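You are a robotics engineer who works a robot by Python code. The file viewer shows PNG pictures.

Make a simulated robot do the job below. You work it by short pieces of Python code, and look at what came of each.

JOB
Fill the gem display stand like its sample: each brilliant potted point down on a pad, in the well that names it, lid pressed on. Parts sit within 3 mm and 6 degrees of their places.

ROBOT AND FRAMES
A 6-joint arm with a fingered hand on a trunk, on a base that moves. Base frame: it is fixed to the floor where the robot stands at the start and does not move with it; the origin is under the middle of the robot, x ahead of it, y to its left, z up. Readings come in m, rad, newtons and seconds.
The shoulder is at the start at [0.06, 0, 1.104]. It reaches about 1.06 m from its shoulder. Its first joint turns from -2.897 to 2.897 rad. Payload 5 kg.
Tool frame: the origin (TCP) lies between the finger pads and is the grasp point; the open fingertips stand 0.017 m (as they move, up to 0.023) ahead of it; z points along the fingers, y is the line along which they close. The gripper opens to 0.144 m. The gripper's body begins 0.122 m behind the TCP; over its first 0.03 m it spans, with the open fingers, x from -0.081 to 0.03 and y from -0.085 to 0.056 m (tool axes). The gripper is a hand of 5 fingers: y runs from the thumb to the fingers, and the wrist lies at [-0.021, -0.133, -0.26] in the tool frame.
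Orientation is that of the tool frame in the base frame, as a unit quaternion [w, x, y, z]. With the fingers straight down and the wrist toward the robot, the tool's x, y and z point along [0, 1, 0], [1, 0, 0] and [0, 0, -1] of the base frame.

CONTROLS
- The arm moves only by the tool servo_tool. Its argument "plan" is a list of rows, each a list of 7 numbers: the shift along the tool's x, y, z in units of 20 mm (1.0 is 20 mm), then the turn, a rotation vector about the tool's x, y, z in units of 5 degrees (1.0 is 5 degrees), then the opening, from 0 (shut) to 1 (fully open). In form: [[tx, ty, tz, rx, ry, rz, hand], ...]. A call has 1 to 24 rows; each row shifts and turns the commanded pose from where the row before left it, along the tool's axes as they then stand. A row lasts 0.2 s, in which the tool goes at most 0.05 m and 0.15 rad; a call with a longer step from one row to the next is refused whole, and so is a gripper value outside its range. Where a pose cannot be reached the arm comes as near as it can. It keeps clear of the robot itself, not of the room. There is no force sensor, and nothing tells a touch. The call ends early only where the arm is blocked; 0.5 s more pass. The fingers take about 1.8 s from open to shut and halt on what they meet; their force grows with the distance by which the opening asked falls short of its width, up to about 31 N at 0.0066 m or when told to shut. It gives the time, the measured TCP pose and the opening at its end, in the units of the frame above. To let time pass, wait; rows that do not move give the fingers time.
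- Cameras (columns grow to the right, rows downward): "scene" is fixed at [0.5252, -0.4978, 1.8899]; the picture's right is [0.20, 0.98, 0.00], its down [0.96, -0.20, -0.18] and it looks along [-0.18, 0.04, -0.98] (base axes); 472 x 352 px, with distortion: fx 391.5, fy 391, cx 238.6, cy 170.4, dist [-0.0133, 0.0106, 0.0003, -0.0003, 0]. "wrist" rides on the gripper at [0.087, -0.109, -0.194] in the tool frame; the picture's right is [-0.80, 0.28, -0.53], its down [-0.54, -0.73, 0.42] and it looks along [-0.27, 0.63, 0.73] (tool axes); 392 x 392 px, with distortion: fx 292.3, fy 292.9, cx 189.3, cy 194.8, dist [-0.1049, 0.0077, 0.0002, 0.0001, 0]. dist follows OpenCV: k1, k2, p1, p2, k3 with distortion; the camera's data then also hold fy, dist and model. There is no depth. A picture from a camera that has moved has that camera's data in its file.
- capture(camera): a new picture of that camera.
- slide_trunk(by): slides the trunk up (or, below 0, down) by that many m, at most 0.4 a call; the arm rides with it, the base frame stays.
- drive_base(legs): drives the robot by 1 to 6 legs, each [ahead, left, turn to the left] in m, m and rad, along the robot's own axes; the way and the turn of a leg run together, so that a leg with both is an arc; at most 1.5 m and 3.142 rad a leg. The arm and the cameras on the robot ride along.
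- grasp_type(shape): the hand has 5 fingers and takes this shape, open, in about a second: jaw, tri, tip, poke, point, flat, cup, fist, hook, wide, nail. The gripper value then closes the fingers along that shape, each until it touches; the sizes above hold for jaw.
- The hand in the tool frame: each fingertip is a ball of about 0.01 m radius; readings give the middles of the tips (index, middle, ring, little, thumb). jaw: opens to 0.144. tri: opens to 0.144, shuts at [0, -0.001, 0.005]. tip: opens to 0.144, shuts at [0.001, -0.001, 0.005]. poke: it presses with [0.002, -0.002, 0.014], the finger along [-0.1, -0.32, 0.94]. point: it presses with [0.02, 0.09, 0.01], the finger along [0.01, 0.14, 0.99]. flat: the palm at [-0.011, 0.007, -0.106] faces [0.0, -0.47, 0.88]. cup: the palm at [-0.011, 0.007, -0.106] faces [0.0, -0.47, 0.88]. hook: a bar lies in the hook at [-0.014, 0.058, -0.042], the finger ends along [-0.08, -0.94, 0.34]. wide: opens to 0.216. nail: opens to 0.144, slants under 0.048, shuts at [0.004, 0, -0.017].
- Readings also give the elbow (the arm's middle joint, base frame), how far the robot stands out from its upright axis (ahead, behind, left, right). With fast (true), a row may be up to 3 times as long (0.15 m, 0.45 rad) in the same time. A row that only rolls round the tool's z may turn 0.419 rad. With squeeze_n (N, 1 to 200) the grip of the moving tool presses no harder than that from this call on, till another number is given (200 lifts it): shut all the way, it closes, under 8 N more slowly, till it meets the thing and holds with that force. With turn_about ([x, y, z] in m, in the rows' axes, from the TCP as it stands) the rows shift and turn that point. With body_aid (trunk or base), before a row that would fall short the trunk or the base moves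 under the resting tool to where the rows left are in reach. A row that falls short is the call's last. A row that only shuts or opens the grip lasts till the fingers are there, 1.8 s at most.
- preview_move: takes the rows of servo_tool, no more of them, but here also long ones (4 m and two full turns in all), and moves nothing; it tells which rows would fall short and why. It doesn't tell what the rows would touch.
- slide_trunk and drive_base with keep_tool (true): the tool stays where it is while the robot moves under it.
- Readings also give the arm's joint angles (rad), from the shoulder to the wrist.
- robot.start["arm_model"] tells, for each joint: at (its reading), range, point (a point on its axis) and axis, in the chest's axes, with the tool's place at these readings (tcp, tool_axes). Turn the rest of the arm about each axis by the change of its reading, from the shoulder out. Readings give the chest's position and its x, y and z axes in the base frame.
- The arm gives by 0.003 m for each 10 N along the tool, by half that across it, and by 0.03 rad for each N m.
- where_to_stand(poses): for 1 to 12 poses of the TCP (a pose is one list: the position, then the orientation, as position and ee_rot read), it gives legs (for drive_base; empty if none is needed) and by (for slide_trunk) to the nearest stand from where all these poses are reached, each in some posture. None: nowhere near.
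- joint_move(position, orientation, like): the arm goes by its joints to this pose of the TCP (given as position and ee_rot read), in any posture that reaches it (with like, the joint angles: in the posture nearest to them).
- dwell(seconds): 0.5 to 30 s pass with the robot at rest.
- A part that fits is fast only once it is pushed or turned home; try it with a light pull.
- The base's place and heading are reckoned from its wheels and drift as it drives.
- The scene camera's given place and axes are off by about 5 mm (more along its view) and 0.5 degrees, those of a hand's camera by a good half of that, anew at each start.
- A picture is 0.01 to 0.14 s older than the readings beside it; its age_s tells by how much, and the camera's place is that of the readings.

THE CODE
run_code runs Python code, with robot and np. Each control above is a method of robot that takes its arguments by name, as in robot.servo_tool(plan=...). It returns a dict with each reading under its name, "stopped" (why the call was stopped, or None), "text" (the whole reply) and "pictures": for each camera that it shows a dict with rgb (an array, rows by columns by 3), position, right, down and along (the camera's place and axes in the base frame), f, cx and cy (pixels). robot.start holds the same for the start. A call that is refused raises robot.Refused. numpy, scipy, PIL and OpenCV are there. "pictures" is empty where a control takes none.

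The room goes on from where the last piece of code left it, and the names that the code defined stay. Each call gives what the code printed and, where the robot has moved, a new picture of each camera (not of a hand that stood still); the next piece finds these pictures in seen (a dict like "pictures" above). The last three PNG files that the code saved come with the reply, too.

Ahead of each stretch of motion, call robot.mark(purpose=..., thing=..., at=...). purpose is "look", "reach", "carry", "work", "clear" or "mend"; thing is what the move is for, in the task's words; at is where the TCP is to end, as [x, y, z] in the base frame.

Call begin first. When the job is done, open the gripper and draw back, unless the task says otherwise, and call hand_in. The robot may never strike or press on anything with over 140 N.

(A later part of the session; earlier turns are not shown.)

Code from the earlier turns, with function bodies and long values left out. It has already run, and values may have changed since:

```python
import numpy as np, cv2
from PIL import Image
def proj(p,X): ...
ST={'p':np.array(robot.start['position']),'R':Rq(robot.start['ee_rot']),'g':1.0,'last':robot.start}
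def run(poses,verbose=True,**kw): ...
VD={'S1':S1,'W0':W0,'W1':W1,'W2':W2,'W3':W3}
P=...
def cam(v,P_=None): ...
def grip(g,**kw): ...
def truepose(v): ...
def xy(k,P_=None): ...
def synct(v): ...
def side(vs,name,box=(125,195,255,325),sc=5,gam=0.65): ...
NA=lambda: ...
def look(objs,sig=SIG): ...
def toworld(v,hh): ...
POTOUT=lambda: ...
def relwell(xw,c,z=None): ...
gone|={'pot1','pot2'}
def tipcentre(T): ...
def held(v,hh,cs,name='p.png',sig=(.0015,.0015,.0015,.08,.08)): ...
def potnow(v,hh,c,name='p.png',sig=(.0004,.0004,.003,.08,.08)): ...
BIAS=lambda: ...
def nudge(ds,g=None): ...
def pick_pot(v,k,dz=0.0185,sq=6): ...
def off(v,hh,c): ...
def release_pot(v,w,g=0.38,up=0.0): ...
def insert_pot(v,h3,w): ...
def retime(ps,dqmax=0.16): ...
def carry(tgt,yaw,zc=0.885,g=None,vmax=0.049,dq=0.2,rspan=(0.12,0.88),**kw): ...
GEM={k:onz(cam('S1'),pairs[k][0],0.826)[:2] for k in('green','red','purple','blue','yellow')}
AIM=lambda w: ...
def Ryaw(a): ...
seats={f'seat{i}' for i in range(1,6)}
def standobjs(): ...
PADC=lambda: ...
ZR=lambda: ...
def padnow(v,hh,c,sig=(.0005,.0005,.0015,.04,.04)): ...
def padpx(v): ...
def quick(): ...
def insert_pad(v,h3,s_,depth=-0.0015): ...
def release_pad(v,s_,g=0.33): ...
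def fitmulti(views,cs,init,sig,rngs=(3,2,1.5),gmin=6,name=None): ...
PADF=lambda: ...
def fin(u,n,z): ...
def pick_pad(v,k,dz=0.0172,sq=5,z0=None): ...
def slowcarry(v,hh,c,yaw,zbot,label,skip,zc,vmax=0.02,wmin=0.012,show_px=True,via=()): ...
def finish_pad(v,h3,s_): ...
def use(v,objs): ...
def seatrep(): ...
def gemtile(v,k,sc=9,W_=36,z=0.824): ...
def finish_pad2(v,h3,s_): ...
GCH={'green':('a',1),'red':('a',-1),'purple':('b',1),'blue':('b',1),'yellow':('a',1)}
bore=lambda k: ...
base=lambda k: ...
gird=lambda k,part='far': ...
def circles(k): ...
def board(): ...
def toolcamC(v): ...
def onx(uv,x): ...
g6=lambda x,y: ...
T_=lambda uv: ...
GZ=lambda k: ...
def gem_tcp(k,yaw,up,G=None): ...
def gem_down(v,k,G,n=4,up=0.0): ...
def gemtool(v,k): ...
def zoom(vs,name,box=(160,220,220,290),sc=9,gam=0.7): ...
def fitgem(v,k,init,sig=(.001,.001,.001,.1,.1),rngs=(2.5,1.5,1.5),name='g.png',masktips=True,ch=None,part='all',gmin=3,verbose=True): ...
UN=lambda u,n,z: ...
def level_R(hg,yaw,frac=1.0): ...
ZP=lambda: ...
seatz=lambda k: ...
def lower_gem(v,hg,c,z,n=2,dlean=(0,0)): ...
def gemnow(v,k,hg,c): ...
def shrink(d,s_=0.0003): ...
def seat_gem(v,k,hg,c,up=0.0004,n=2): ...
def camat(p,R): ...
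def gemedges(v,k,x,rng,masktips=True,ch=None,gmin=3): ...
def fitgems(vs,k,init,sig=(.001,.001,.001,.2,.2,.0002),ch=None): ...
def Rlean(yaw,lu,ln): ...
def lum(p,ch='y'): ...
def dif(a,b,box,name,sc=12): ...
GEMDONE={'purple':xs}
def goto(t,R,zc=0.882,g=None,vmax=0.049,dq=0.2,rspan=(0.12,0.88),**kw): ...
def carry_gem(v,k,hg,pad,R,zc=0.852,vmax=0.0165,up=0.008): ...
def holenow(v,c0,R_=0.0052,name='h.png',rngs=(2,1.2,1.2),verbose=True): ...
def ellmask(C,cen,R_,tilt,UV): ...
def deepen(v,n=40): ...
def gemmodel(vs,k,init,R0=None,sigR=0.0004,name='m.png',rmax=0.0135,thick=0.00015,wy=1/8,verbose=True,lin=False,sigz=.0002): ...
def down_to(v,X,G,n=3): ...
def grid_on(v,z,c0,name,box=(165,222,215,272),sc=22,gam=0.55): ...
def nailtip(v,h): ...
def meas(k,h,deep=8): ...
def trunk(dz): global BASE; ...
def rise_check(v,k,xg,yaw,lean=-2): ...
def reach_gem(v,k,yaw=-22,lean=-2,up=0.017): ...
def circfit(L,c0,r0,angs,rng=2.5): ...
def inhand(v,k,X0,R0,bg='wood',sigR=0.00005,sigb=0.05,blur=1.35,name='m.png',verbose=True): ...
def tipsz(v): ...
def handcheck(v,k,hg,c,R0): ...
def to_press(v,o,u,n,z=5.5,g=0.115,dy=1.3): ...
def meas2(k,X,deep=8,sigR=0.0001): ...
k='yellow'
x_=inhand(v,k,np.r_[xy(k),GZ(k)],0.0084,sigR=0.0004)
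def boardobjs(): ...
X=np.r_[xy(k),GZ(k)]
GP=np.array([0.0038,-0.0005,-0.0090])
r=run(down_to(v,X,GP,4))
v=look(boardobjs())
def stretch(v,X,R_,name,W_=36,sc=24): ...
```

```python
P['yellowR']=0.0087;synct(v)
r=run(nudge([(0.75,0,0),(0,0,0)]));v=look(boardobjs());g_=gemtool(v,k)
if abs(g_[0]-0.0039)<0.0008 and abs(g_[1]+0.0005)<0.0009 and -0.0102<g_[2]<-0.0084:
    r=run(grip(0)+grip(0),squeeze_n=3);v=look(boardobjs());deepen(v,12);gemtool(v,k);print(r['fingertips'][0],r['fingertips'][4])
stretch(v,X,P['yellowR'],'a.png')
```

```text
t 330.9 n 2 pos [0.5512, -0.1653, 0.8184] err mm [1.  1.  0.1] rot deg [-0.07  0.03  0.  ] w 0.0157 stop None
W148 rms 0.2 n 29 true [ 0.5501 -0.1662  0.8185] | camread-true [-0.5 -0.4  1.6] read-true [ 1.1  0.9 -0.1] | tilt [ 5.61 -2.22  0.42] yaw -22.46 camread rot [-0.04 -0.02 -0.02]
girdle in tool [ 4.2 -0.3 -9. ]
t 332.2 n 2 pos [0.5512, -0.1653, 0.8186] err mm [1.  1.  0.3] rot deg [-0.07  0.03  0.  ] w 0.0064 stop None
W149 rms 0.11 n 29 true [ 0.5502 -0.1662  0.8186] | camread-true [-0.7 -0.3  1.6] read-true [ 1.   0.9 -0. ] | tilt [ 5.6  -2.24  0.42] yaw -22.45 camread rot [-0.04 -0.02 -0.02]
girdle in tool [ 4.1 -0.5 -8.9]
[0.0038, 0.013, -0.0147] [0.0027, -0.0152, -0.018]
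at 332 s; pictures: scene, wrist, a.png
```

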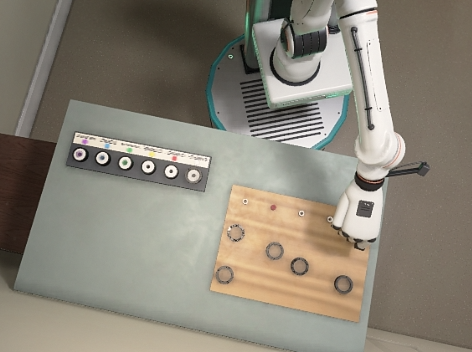

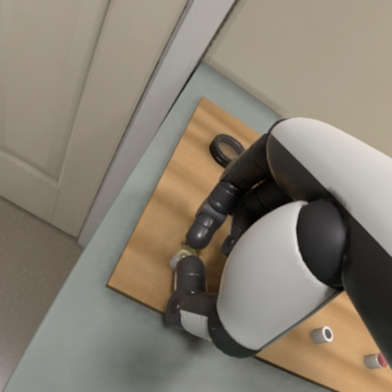

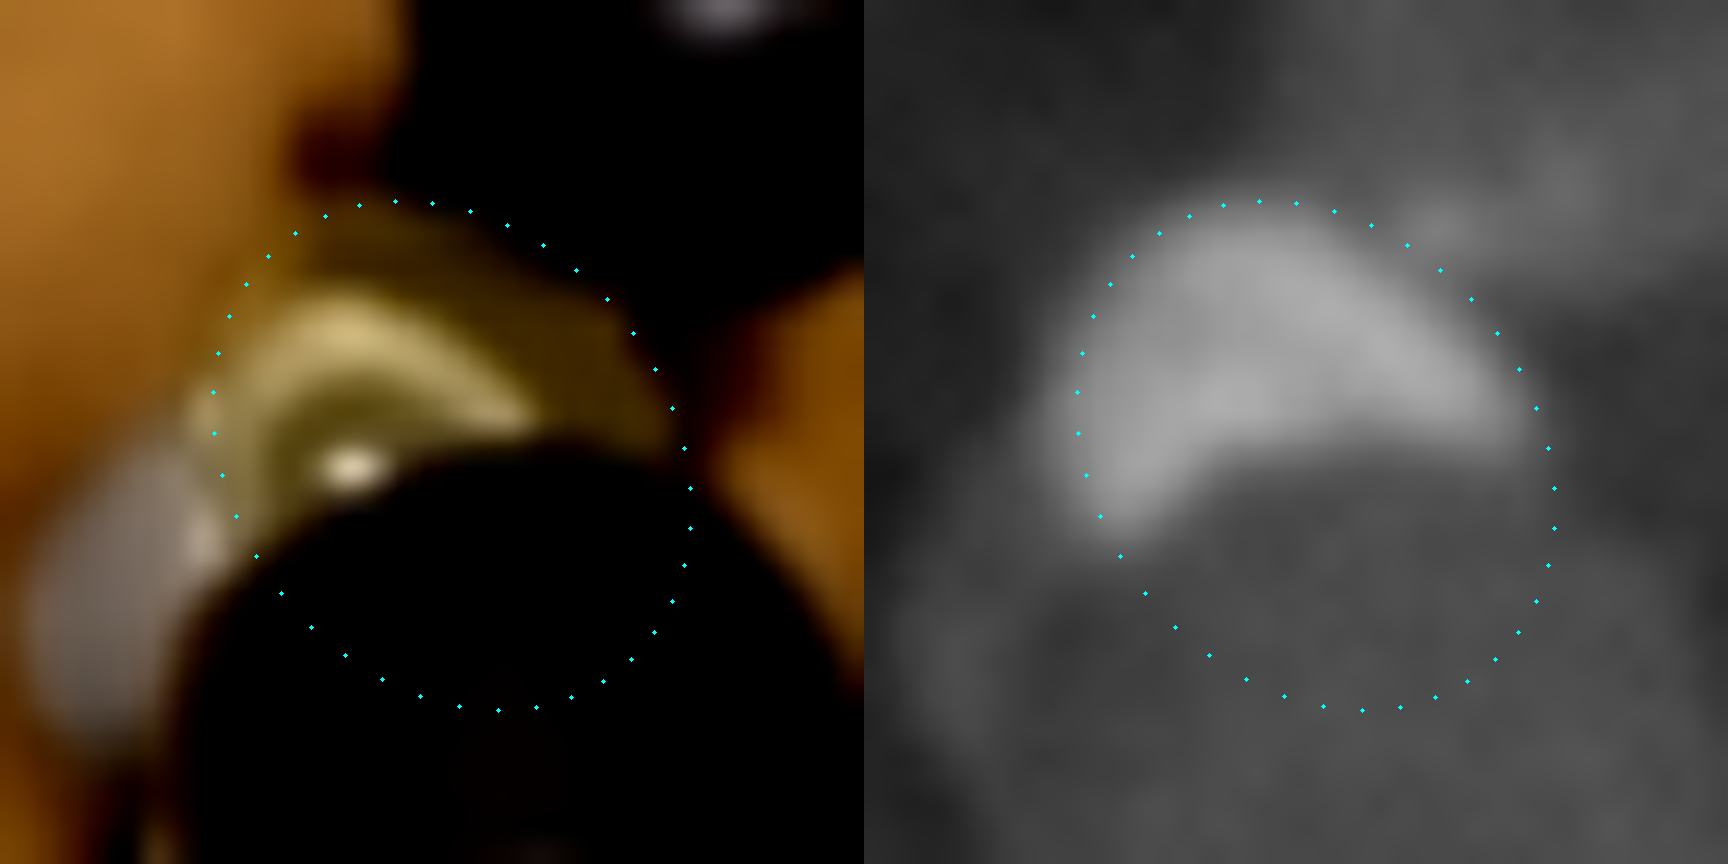

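```python
synct(v);gone.add(k)
robot.mark(purpose='carry',thing='citrine brilliant',at=list(np.r_[xy('inpad4'),seatz(k)-0.008]))
r=run(nudge([(0,0,1.5),(0,0,3.5),(0,0,6),(0,0,4)]));v=look(boardobjs());deepen(v,12);print(r['fingertips'][0],r['fingertips'][4])
tp,tR=truepose(v);X=tp+tR@[0.0043,-0.0004,-0.0088]
stretch(v,X,P['yellowR'],'a.png')
x_=inhand(v,k,X,0.0086)
```

```text
t 333.3 n 4 pos [0.5511, -0.1664, 0.8344] err mm [ 0.9 -0.2  0.8] rot deg [-0.05  0.09  0.1 ] w 0.0063 stop None
W150 rms 0.2 n 39 true [ 0.5509 -0.1661  0.8342] | camread-true [ 0.3 -0.4  0.5] read-true [ 0.2 -0.3  0.2] | tilt [ 5.61 -2.32  0.42] yaw -22.41 camread rot [-0.02 -0.    0.02]
[0.0038, 0.013, -0.0147] [0.0027, -0.0152, -0.018]
W150 yellow R 8.33 blur 1.38 LEANS u,n [4.4 4.5] sd [0.8 0.5] rms 2.96 in tool [ 4.7 -0.7 -8.8] thumb [ 0.3 -1.1 14.2] index [ 0.6 -1.1 11.5]
at 333 s; pictures: scene, wrist, a.png, m.png
```

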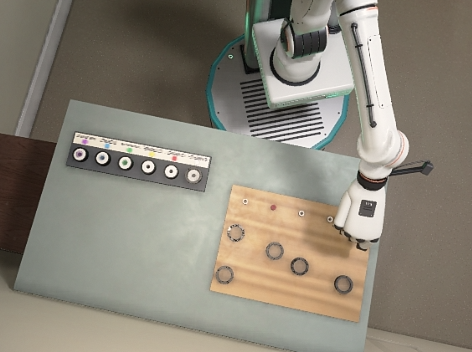

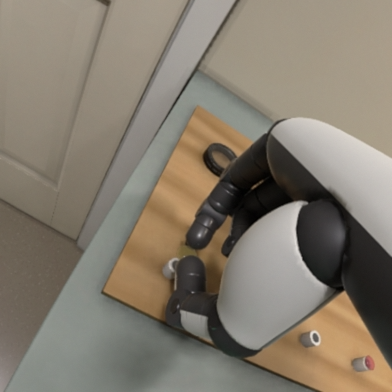

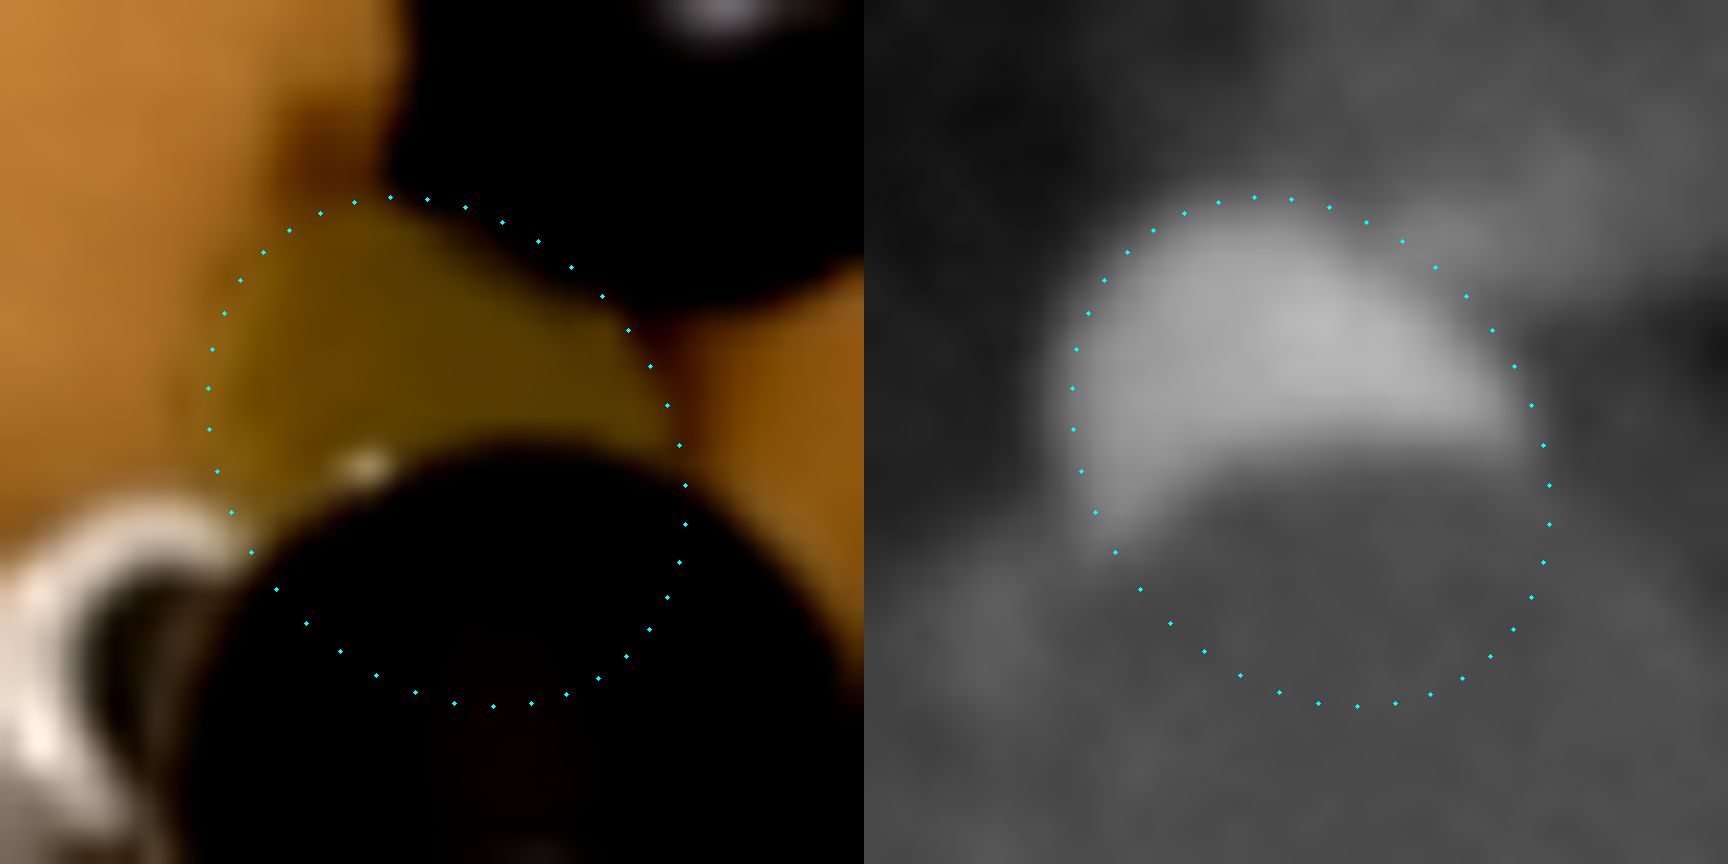

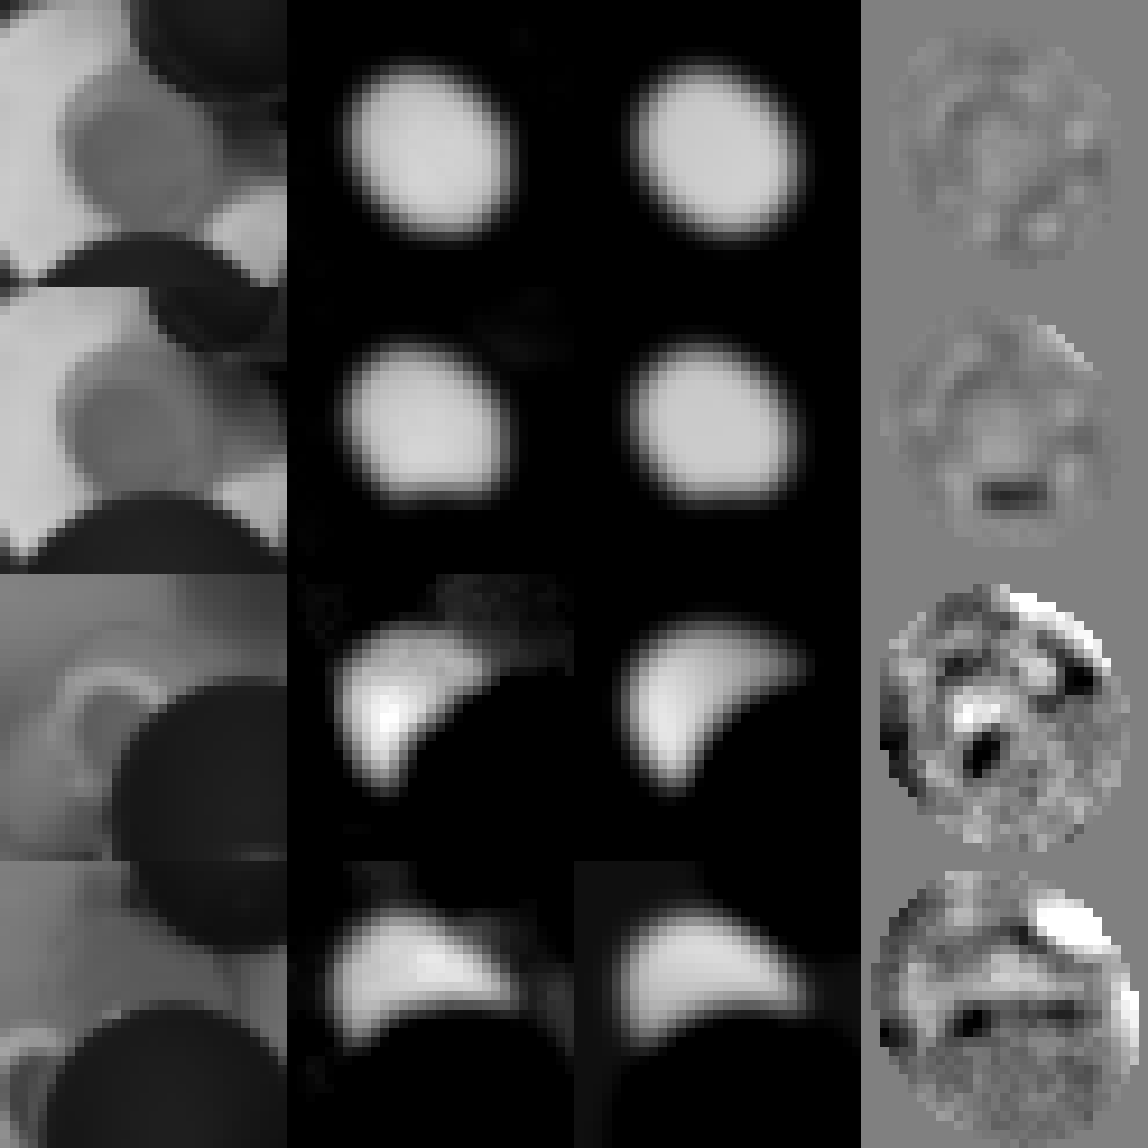

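```python
a=np.radians(8.5);hg=np.r_[0.0046,-0.0005,-0.0088,np.sin(a),0.07,-np.cos(a)];hg[3:]/=np.linalg.norm(hg[3:])
c=xy('inpad4');Rp=Rlean(-22,-8.5,0);GCH['yellow']=('B',1)
v=carry_gem(v,k,hg,'inpad4',Rp,up=0.006)
seats.discard('inpad4');deepen(v,10)
x_=handcheck(v,k,hg,c,0.0086);xg=fitgem(v,k,toworld(v,hg)[:3],sig=(.001,.001,.0001,.2,.2))
```

```text
41 rows
24 every row is in reach | min q6 0.58 max dq [0.04 0.02 0.   0.02 0.06 0.03 0.09]
t 338.1 n 21 pos [0.4387, -0.4635, 0.8429] err mm [-0.9 -0.6  0.2] rot deg [-0.25  0.19  0.16] w 0.0063 stop None
t 343.3 n 20 pos [0.2811, -0.6938, 0.8338] err mm [-1.4  0.8  3.1] rot deg [-0.55 -0.1  -0.07] w 0.0062 stop None
W151 rms 0.2 n 321 true [ 0.2826 -0.6936  0.8331] | camread-true [0.1 0.3 0.4] read-true [-1.5 -0.2  0.7] | tilt [ 7.62 -3.35  0.59] yaw -22.77 camread rot [-0.01 -0.05 -0.07]
W151 yellow R 8.57 blur 1.35 LEANS u,n [4.6 3. ] sd [0.6 0.6] rms 2.47 in tool [ 4.8 -0.7 -8.7] thumb [ 0.9 -1.5 13.9] index [-4.6  2.5  7.5]
   rel place u,n,z mm [ 1.  -0.3  8.4] top leans to u,n deg [ 0.2 -0.1]
   rel place u,n,z mm [ 1.2 -0.4  8.4] top leans to u,n deg [4.6 3. ]
ball centres above pad [18.6 19.7] TCP z 0.8331
W151 yellow [ 0.283  -0.6903  0.8425] leans u,n [7.6 1.1] sd [2.1 3.5] n 22 rms 0.12 | in tool [ 4.5 -0.3 -8.8]
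at 343 s; pictures: scene, wrist, m.png, g.png
```

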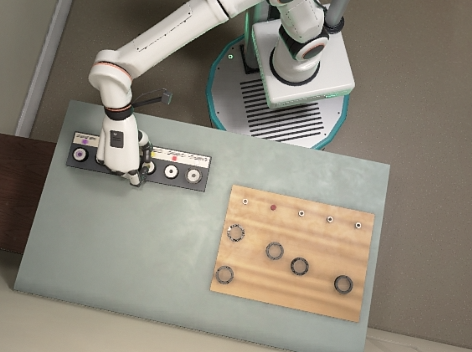

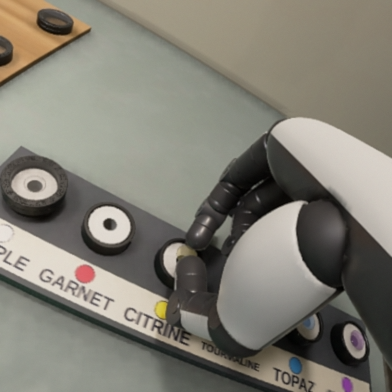

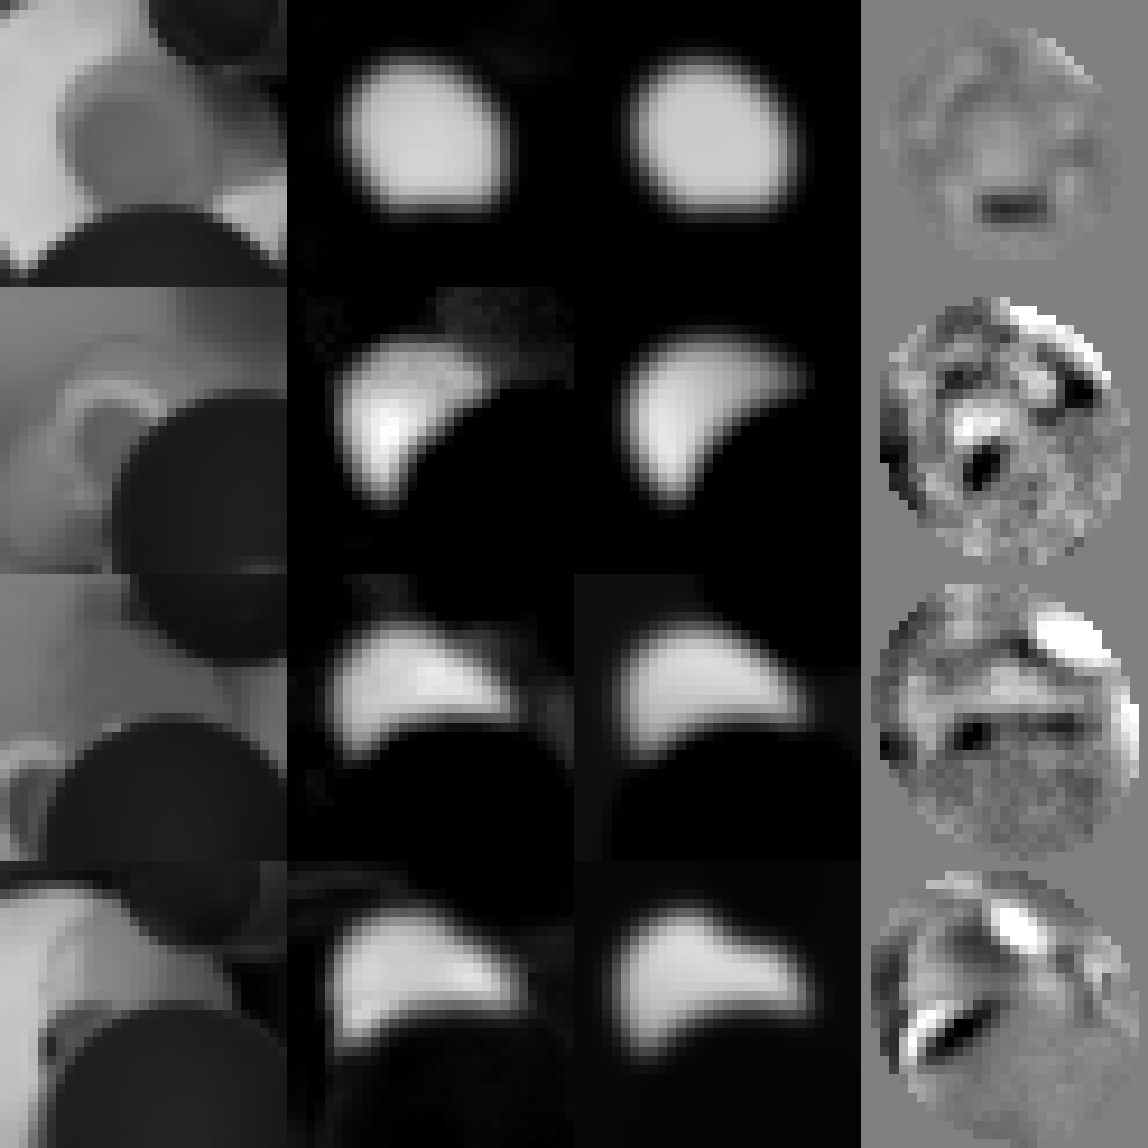

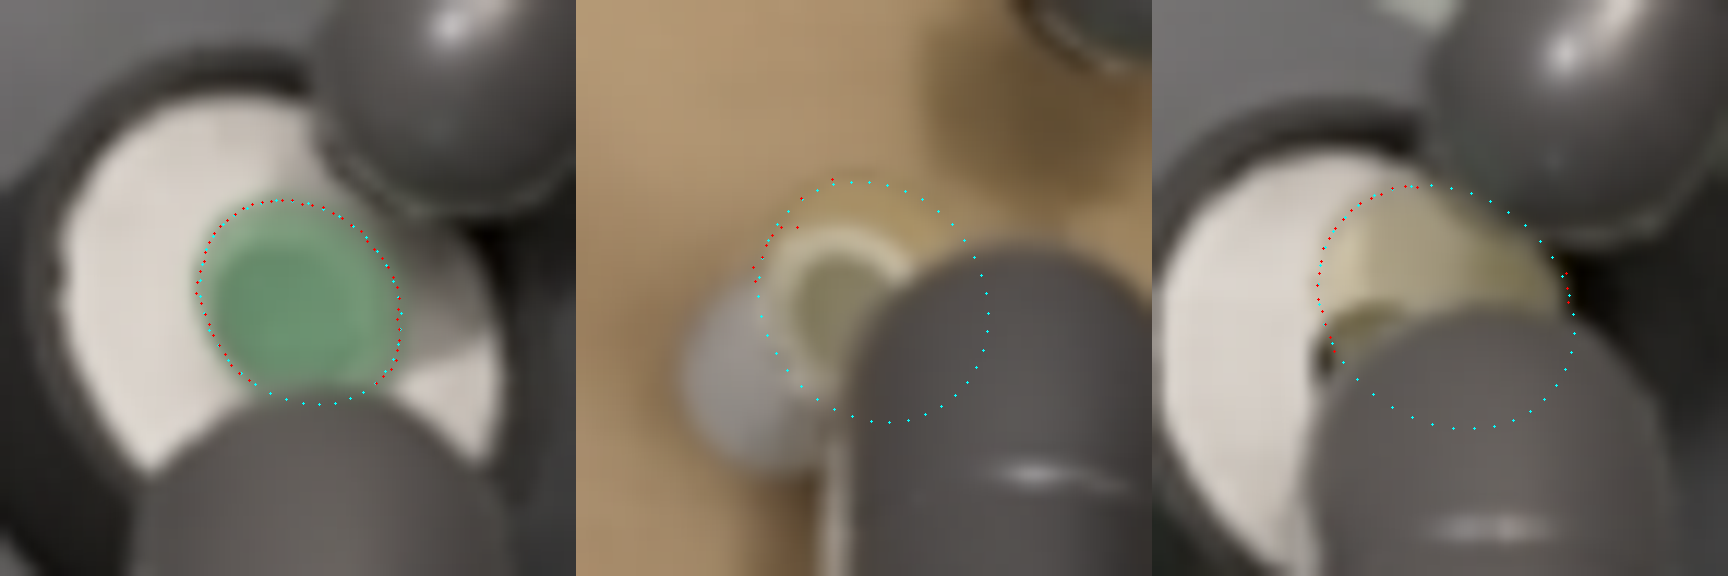

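```python
xm=gemmodel([v],'purple',GEMDONE['purple'][:3],name='m2.png',rmax=0.013)
hg[:3]=[0.00465,-0.0005,-0.0088];cur=toworld(v,hg)
r=run(lower_gem(v,hg,cur[:2]+shrink(c-cur[:2]),cur[2]-0.0053,3,dlean=(-2,0)));v=look(standobjs());deepen(v,10)
x_=handcheck(v,k,hg,c,0.0086);xg=fitgem(v,k,toworld(v,hg)[:3],sig=(.001,.001,.0001,.2,.2));h_=holenow(v,c,name='x.png')
```

```text
['W151'] purple [ 0.2117 -0.8701  0.8343] R 8.75 LEANS u,n [ 1.3 -2. ] sd [0.4 0.2] blur [0.64 1.42 0.15] rms 0.92 shadow [-0.4 -3.   0.5] 0.73 hole u,n [-0.69  0.1  -0.39]
t 344.3 n 3 pos [0.2828, -0.6941, 0.8274] err mm [ 0.2 -0.  -0.3] rot deg [0.13 0.21 0.04] w 0.0062 stop None
W152 rms 0.21 n 315 true [ 0.2826 -0.6944  0.828 ] | camread-true [-0.2  0.8 -0. ] read-true [ 0.2  0.3 -0.6] | tilt [ 9.66 -4.03  0.73] yaw -22.86 camread rot [-0.03  0.03  0.03]
W152 yellow R 8.42 blur 1.3 LEANS u,n [-0.3 -0.1] sd [0.9 0.6] rms 2.15 in tool [ 4.9 -0.5 -8.7] thumb [-0.1 -0.4 14.9] index [-4.2  2.2  8. ]
   rel place u,n,z mm [-0.   0.1  3.4] top leans to u,n deg [-2.  0.]
   rel place u,n,z mm [0.2 0.1 3.3] top leans to u,n deg [-0.3 -0.1]
ball centres above pad [13.4 14.5] TCP z 0.828
W152 yellow [ 0.2827 -0.6913  0.8374] leans u,n [1.8 4.9] sd [1.5 3.1] n 22 rms 0.12 | in tool [ 4.5 -0.5 -8.8]
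W152 hole shift u,n 0.14 0.16 n 19 sd [0.09 0.1 ]
at 344 s; pictures: scene, wrist, m.png, g.png, x.png
```

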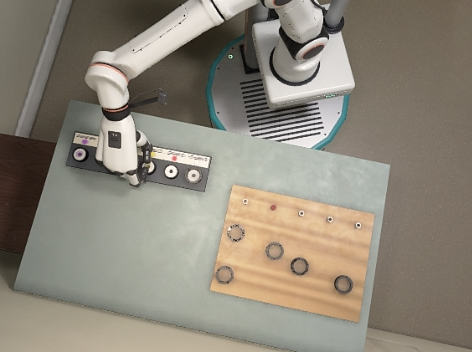

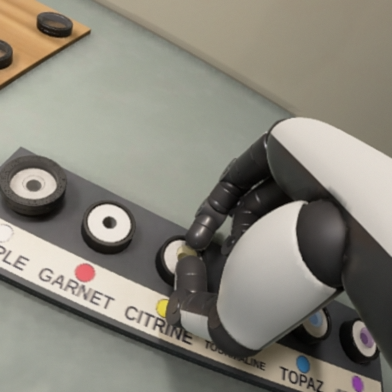

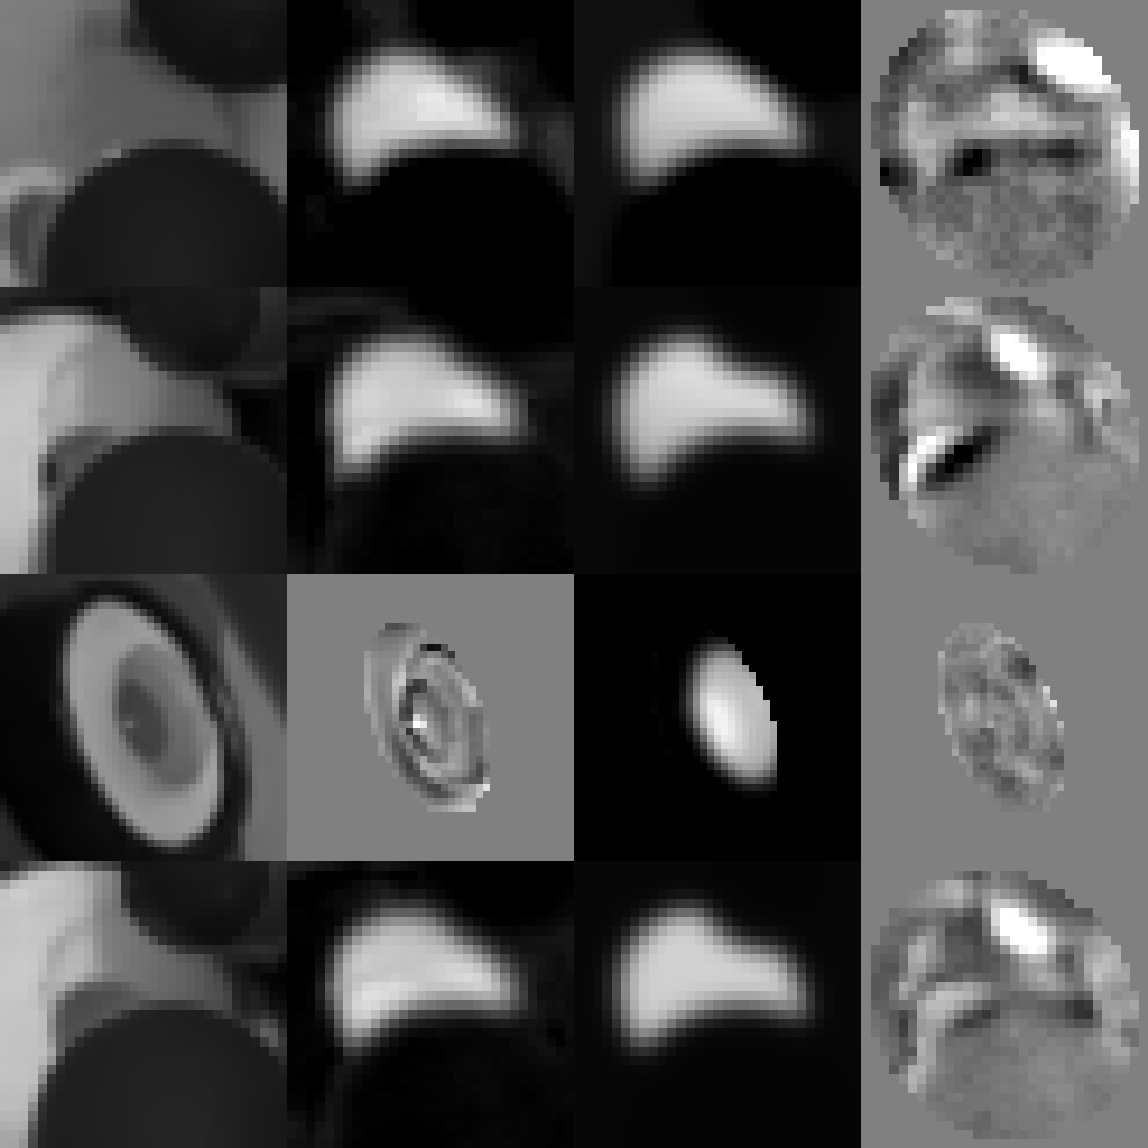

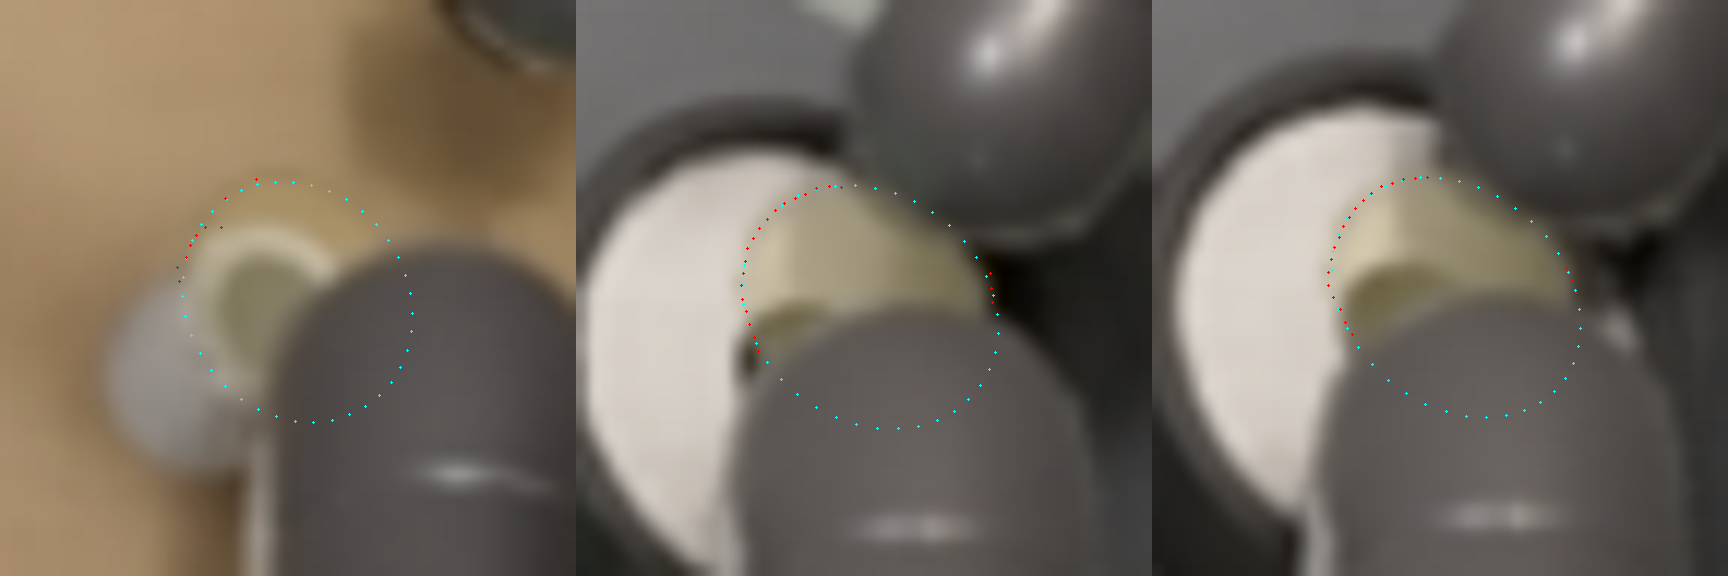

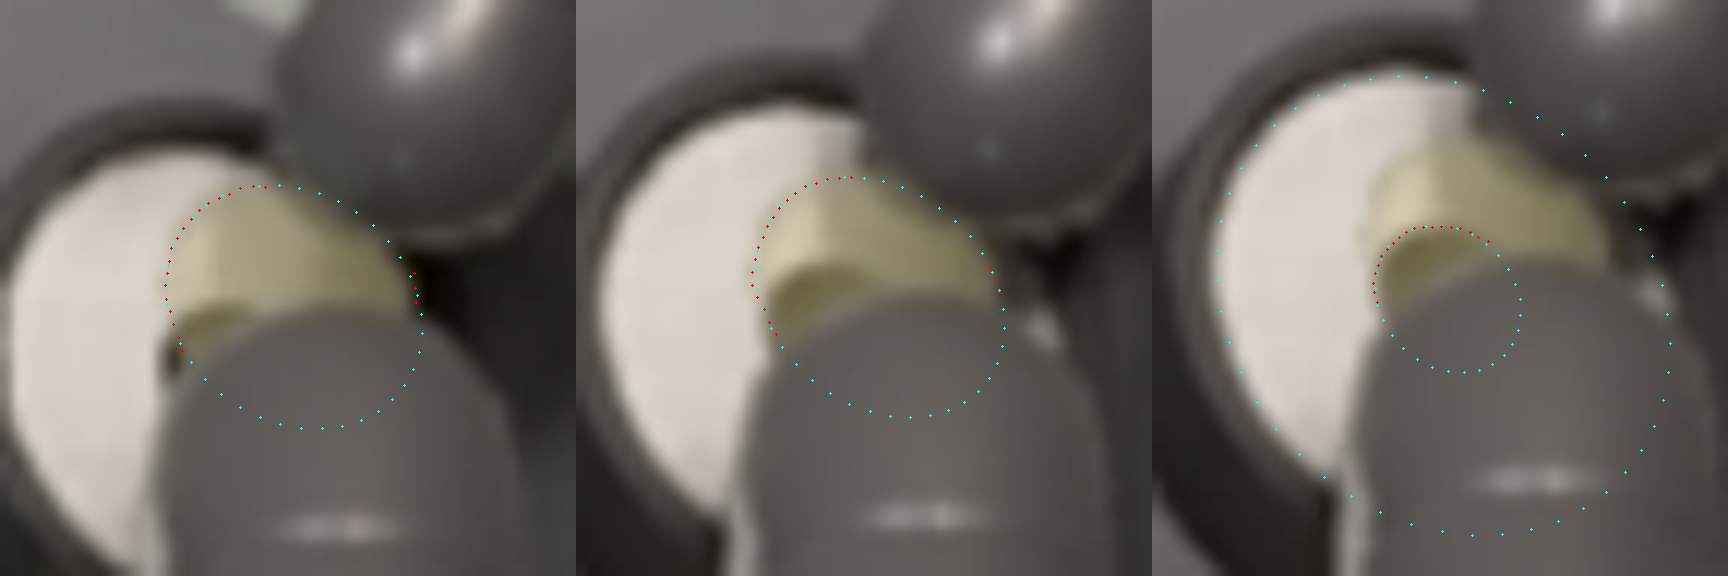

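```python
r=trunk(-1.6);v=look(standobjs());deepen(v,6);x_=handcheck(v,k,hg,c,0.0086)
d=toworld(v,hg)[:2]-c
if np.linalg.norm(d)<0.00042:
    robot.mark(purpose='clear',thing='citrine brilliant',at=list(ST['p']+[0,0,0.008]))
    r=run(grip(0.1));v,o,x_=meas2(k,np.r_[c,0],sigR=0.0002)
```

```text
W153 rms 0.21 n 314 true [ 0.283  -0.6943  0.8258] | camread-true [0.1 0.3 1.1] read-true [-0.7 -1.  -0. ] | tilt [ 9.74 -4.05  0.73] yaw -22.87 camread rot [-0.01 -0.06  0.02]
W153 yellow R 8.54 blur 1.29 LEANS u,n [0.  2.8] sd [0.6 0.6] rms 1.84 in tool [ 4.8 -0.5 -8.8] thumb [ 0.1  0.7 15.8] index [-2.9 -0.7 10.6]
   rel place u,n,z mm [0.1 0.4 1.2] top leans to u,n deg [-2.1  0. ]
   rel place u,n,z mm [0.3 0.4 1.2] top leans to u,n deg [0.  2.8]
ball centres above pad [11.3 12.4] TCP z 0.8258
at 345 s; pictures: scene, wrist, m.png
```

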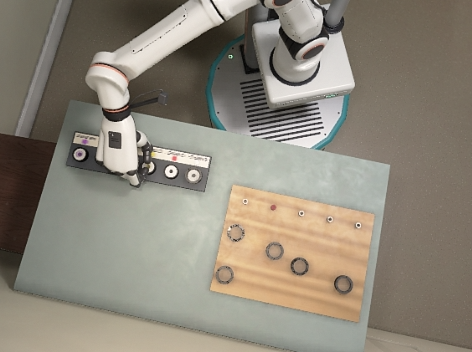

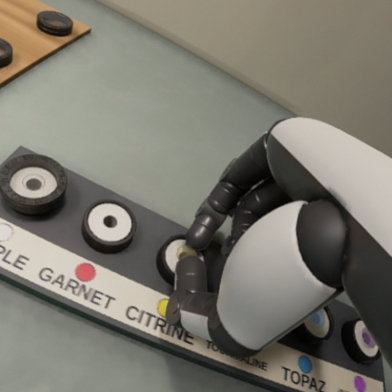

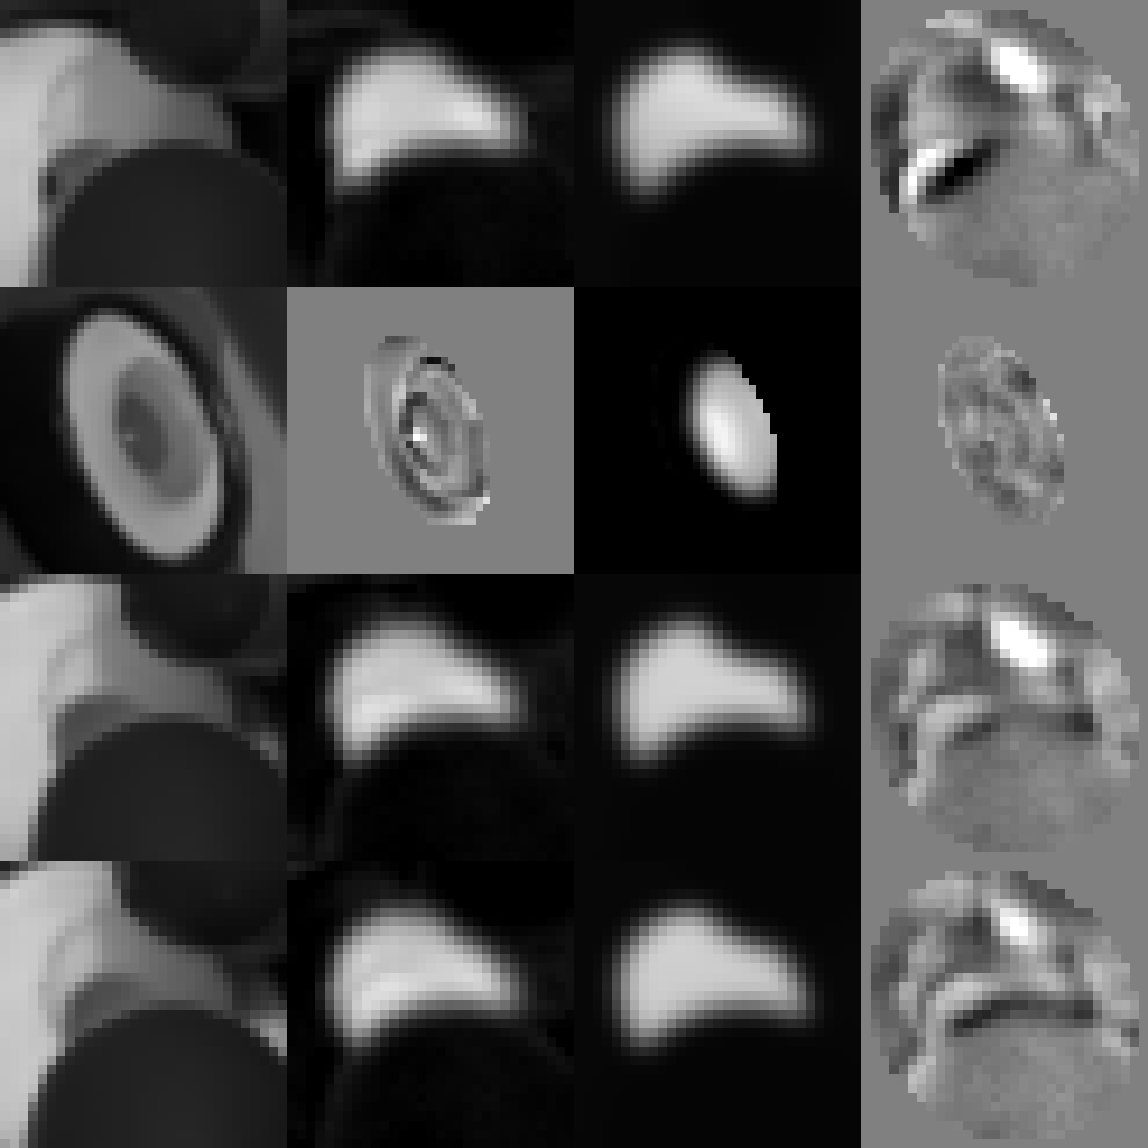

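```python
robot.mark(purpose='clear',thing='citrine brilliant',at=list(ST['p']+[0,0,0.008]))
P['yellowR']=0.00855
r=run(grip(0.1));v,o,x_=meas2(k,np.r_[c,0],sigR=0.0002);h_=holenow(v,c,name='x.png')
```

```text
t 346.0 n 1 pos [0.2823, -0.6954, 0.8258] err mm [-0.3 -1.3 -1.9] rot deg [ 0.14  0.21 -0.06] w 0.0134 stop None
W154 rms 0.21 n 311 true [ 0.283  -0.6944  0.8258] | camread-true [0.  0.4 1.1] read-true [-0.7 -1.  -0. ] | tilt [ 9.7  -4.03  0.73] yaw -22.86 camread rot [ 0.01 -0.06  0.02]
   centre from pad start -0.56 0.31 R 8.69 LEAN model [-1.4 11.4] edges [-4.1  1.4]
nail tip from hole u,n, above pad [-1.4 13.1 -1. ]
W154 hole shift u,n -0.48 0.38 n 28 sd [0.08 0.09]
at 346 s; pictures: scene, wrist, m.png, g.png, x.png
```

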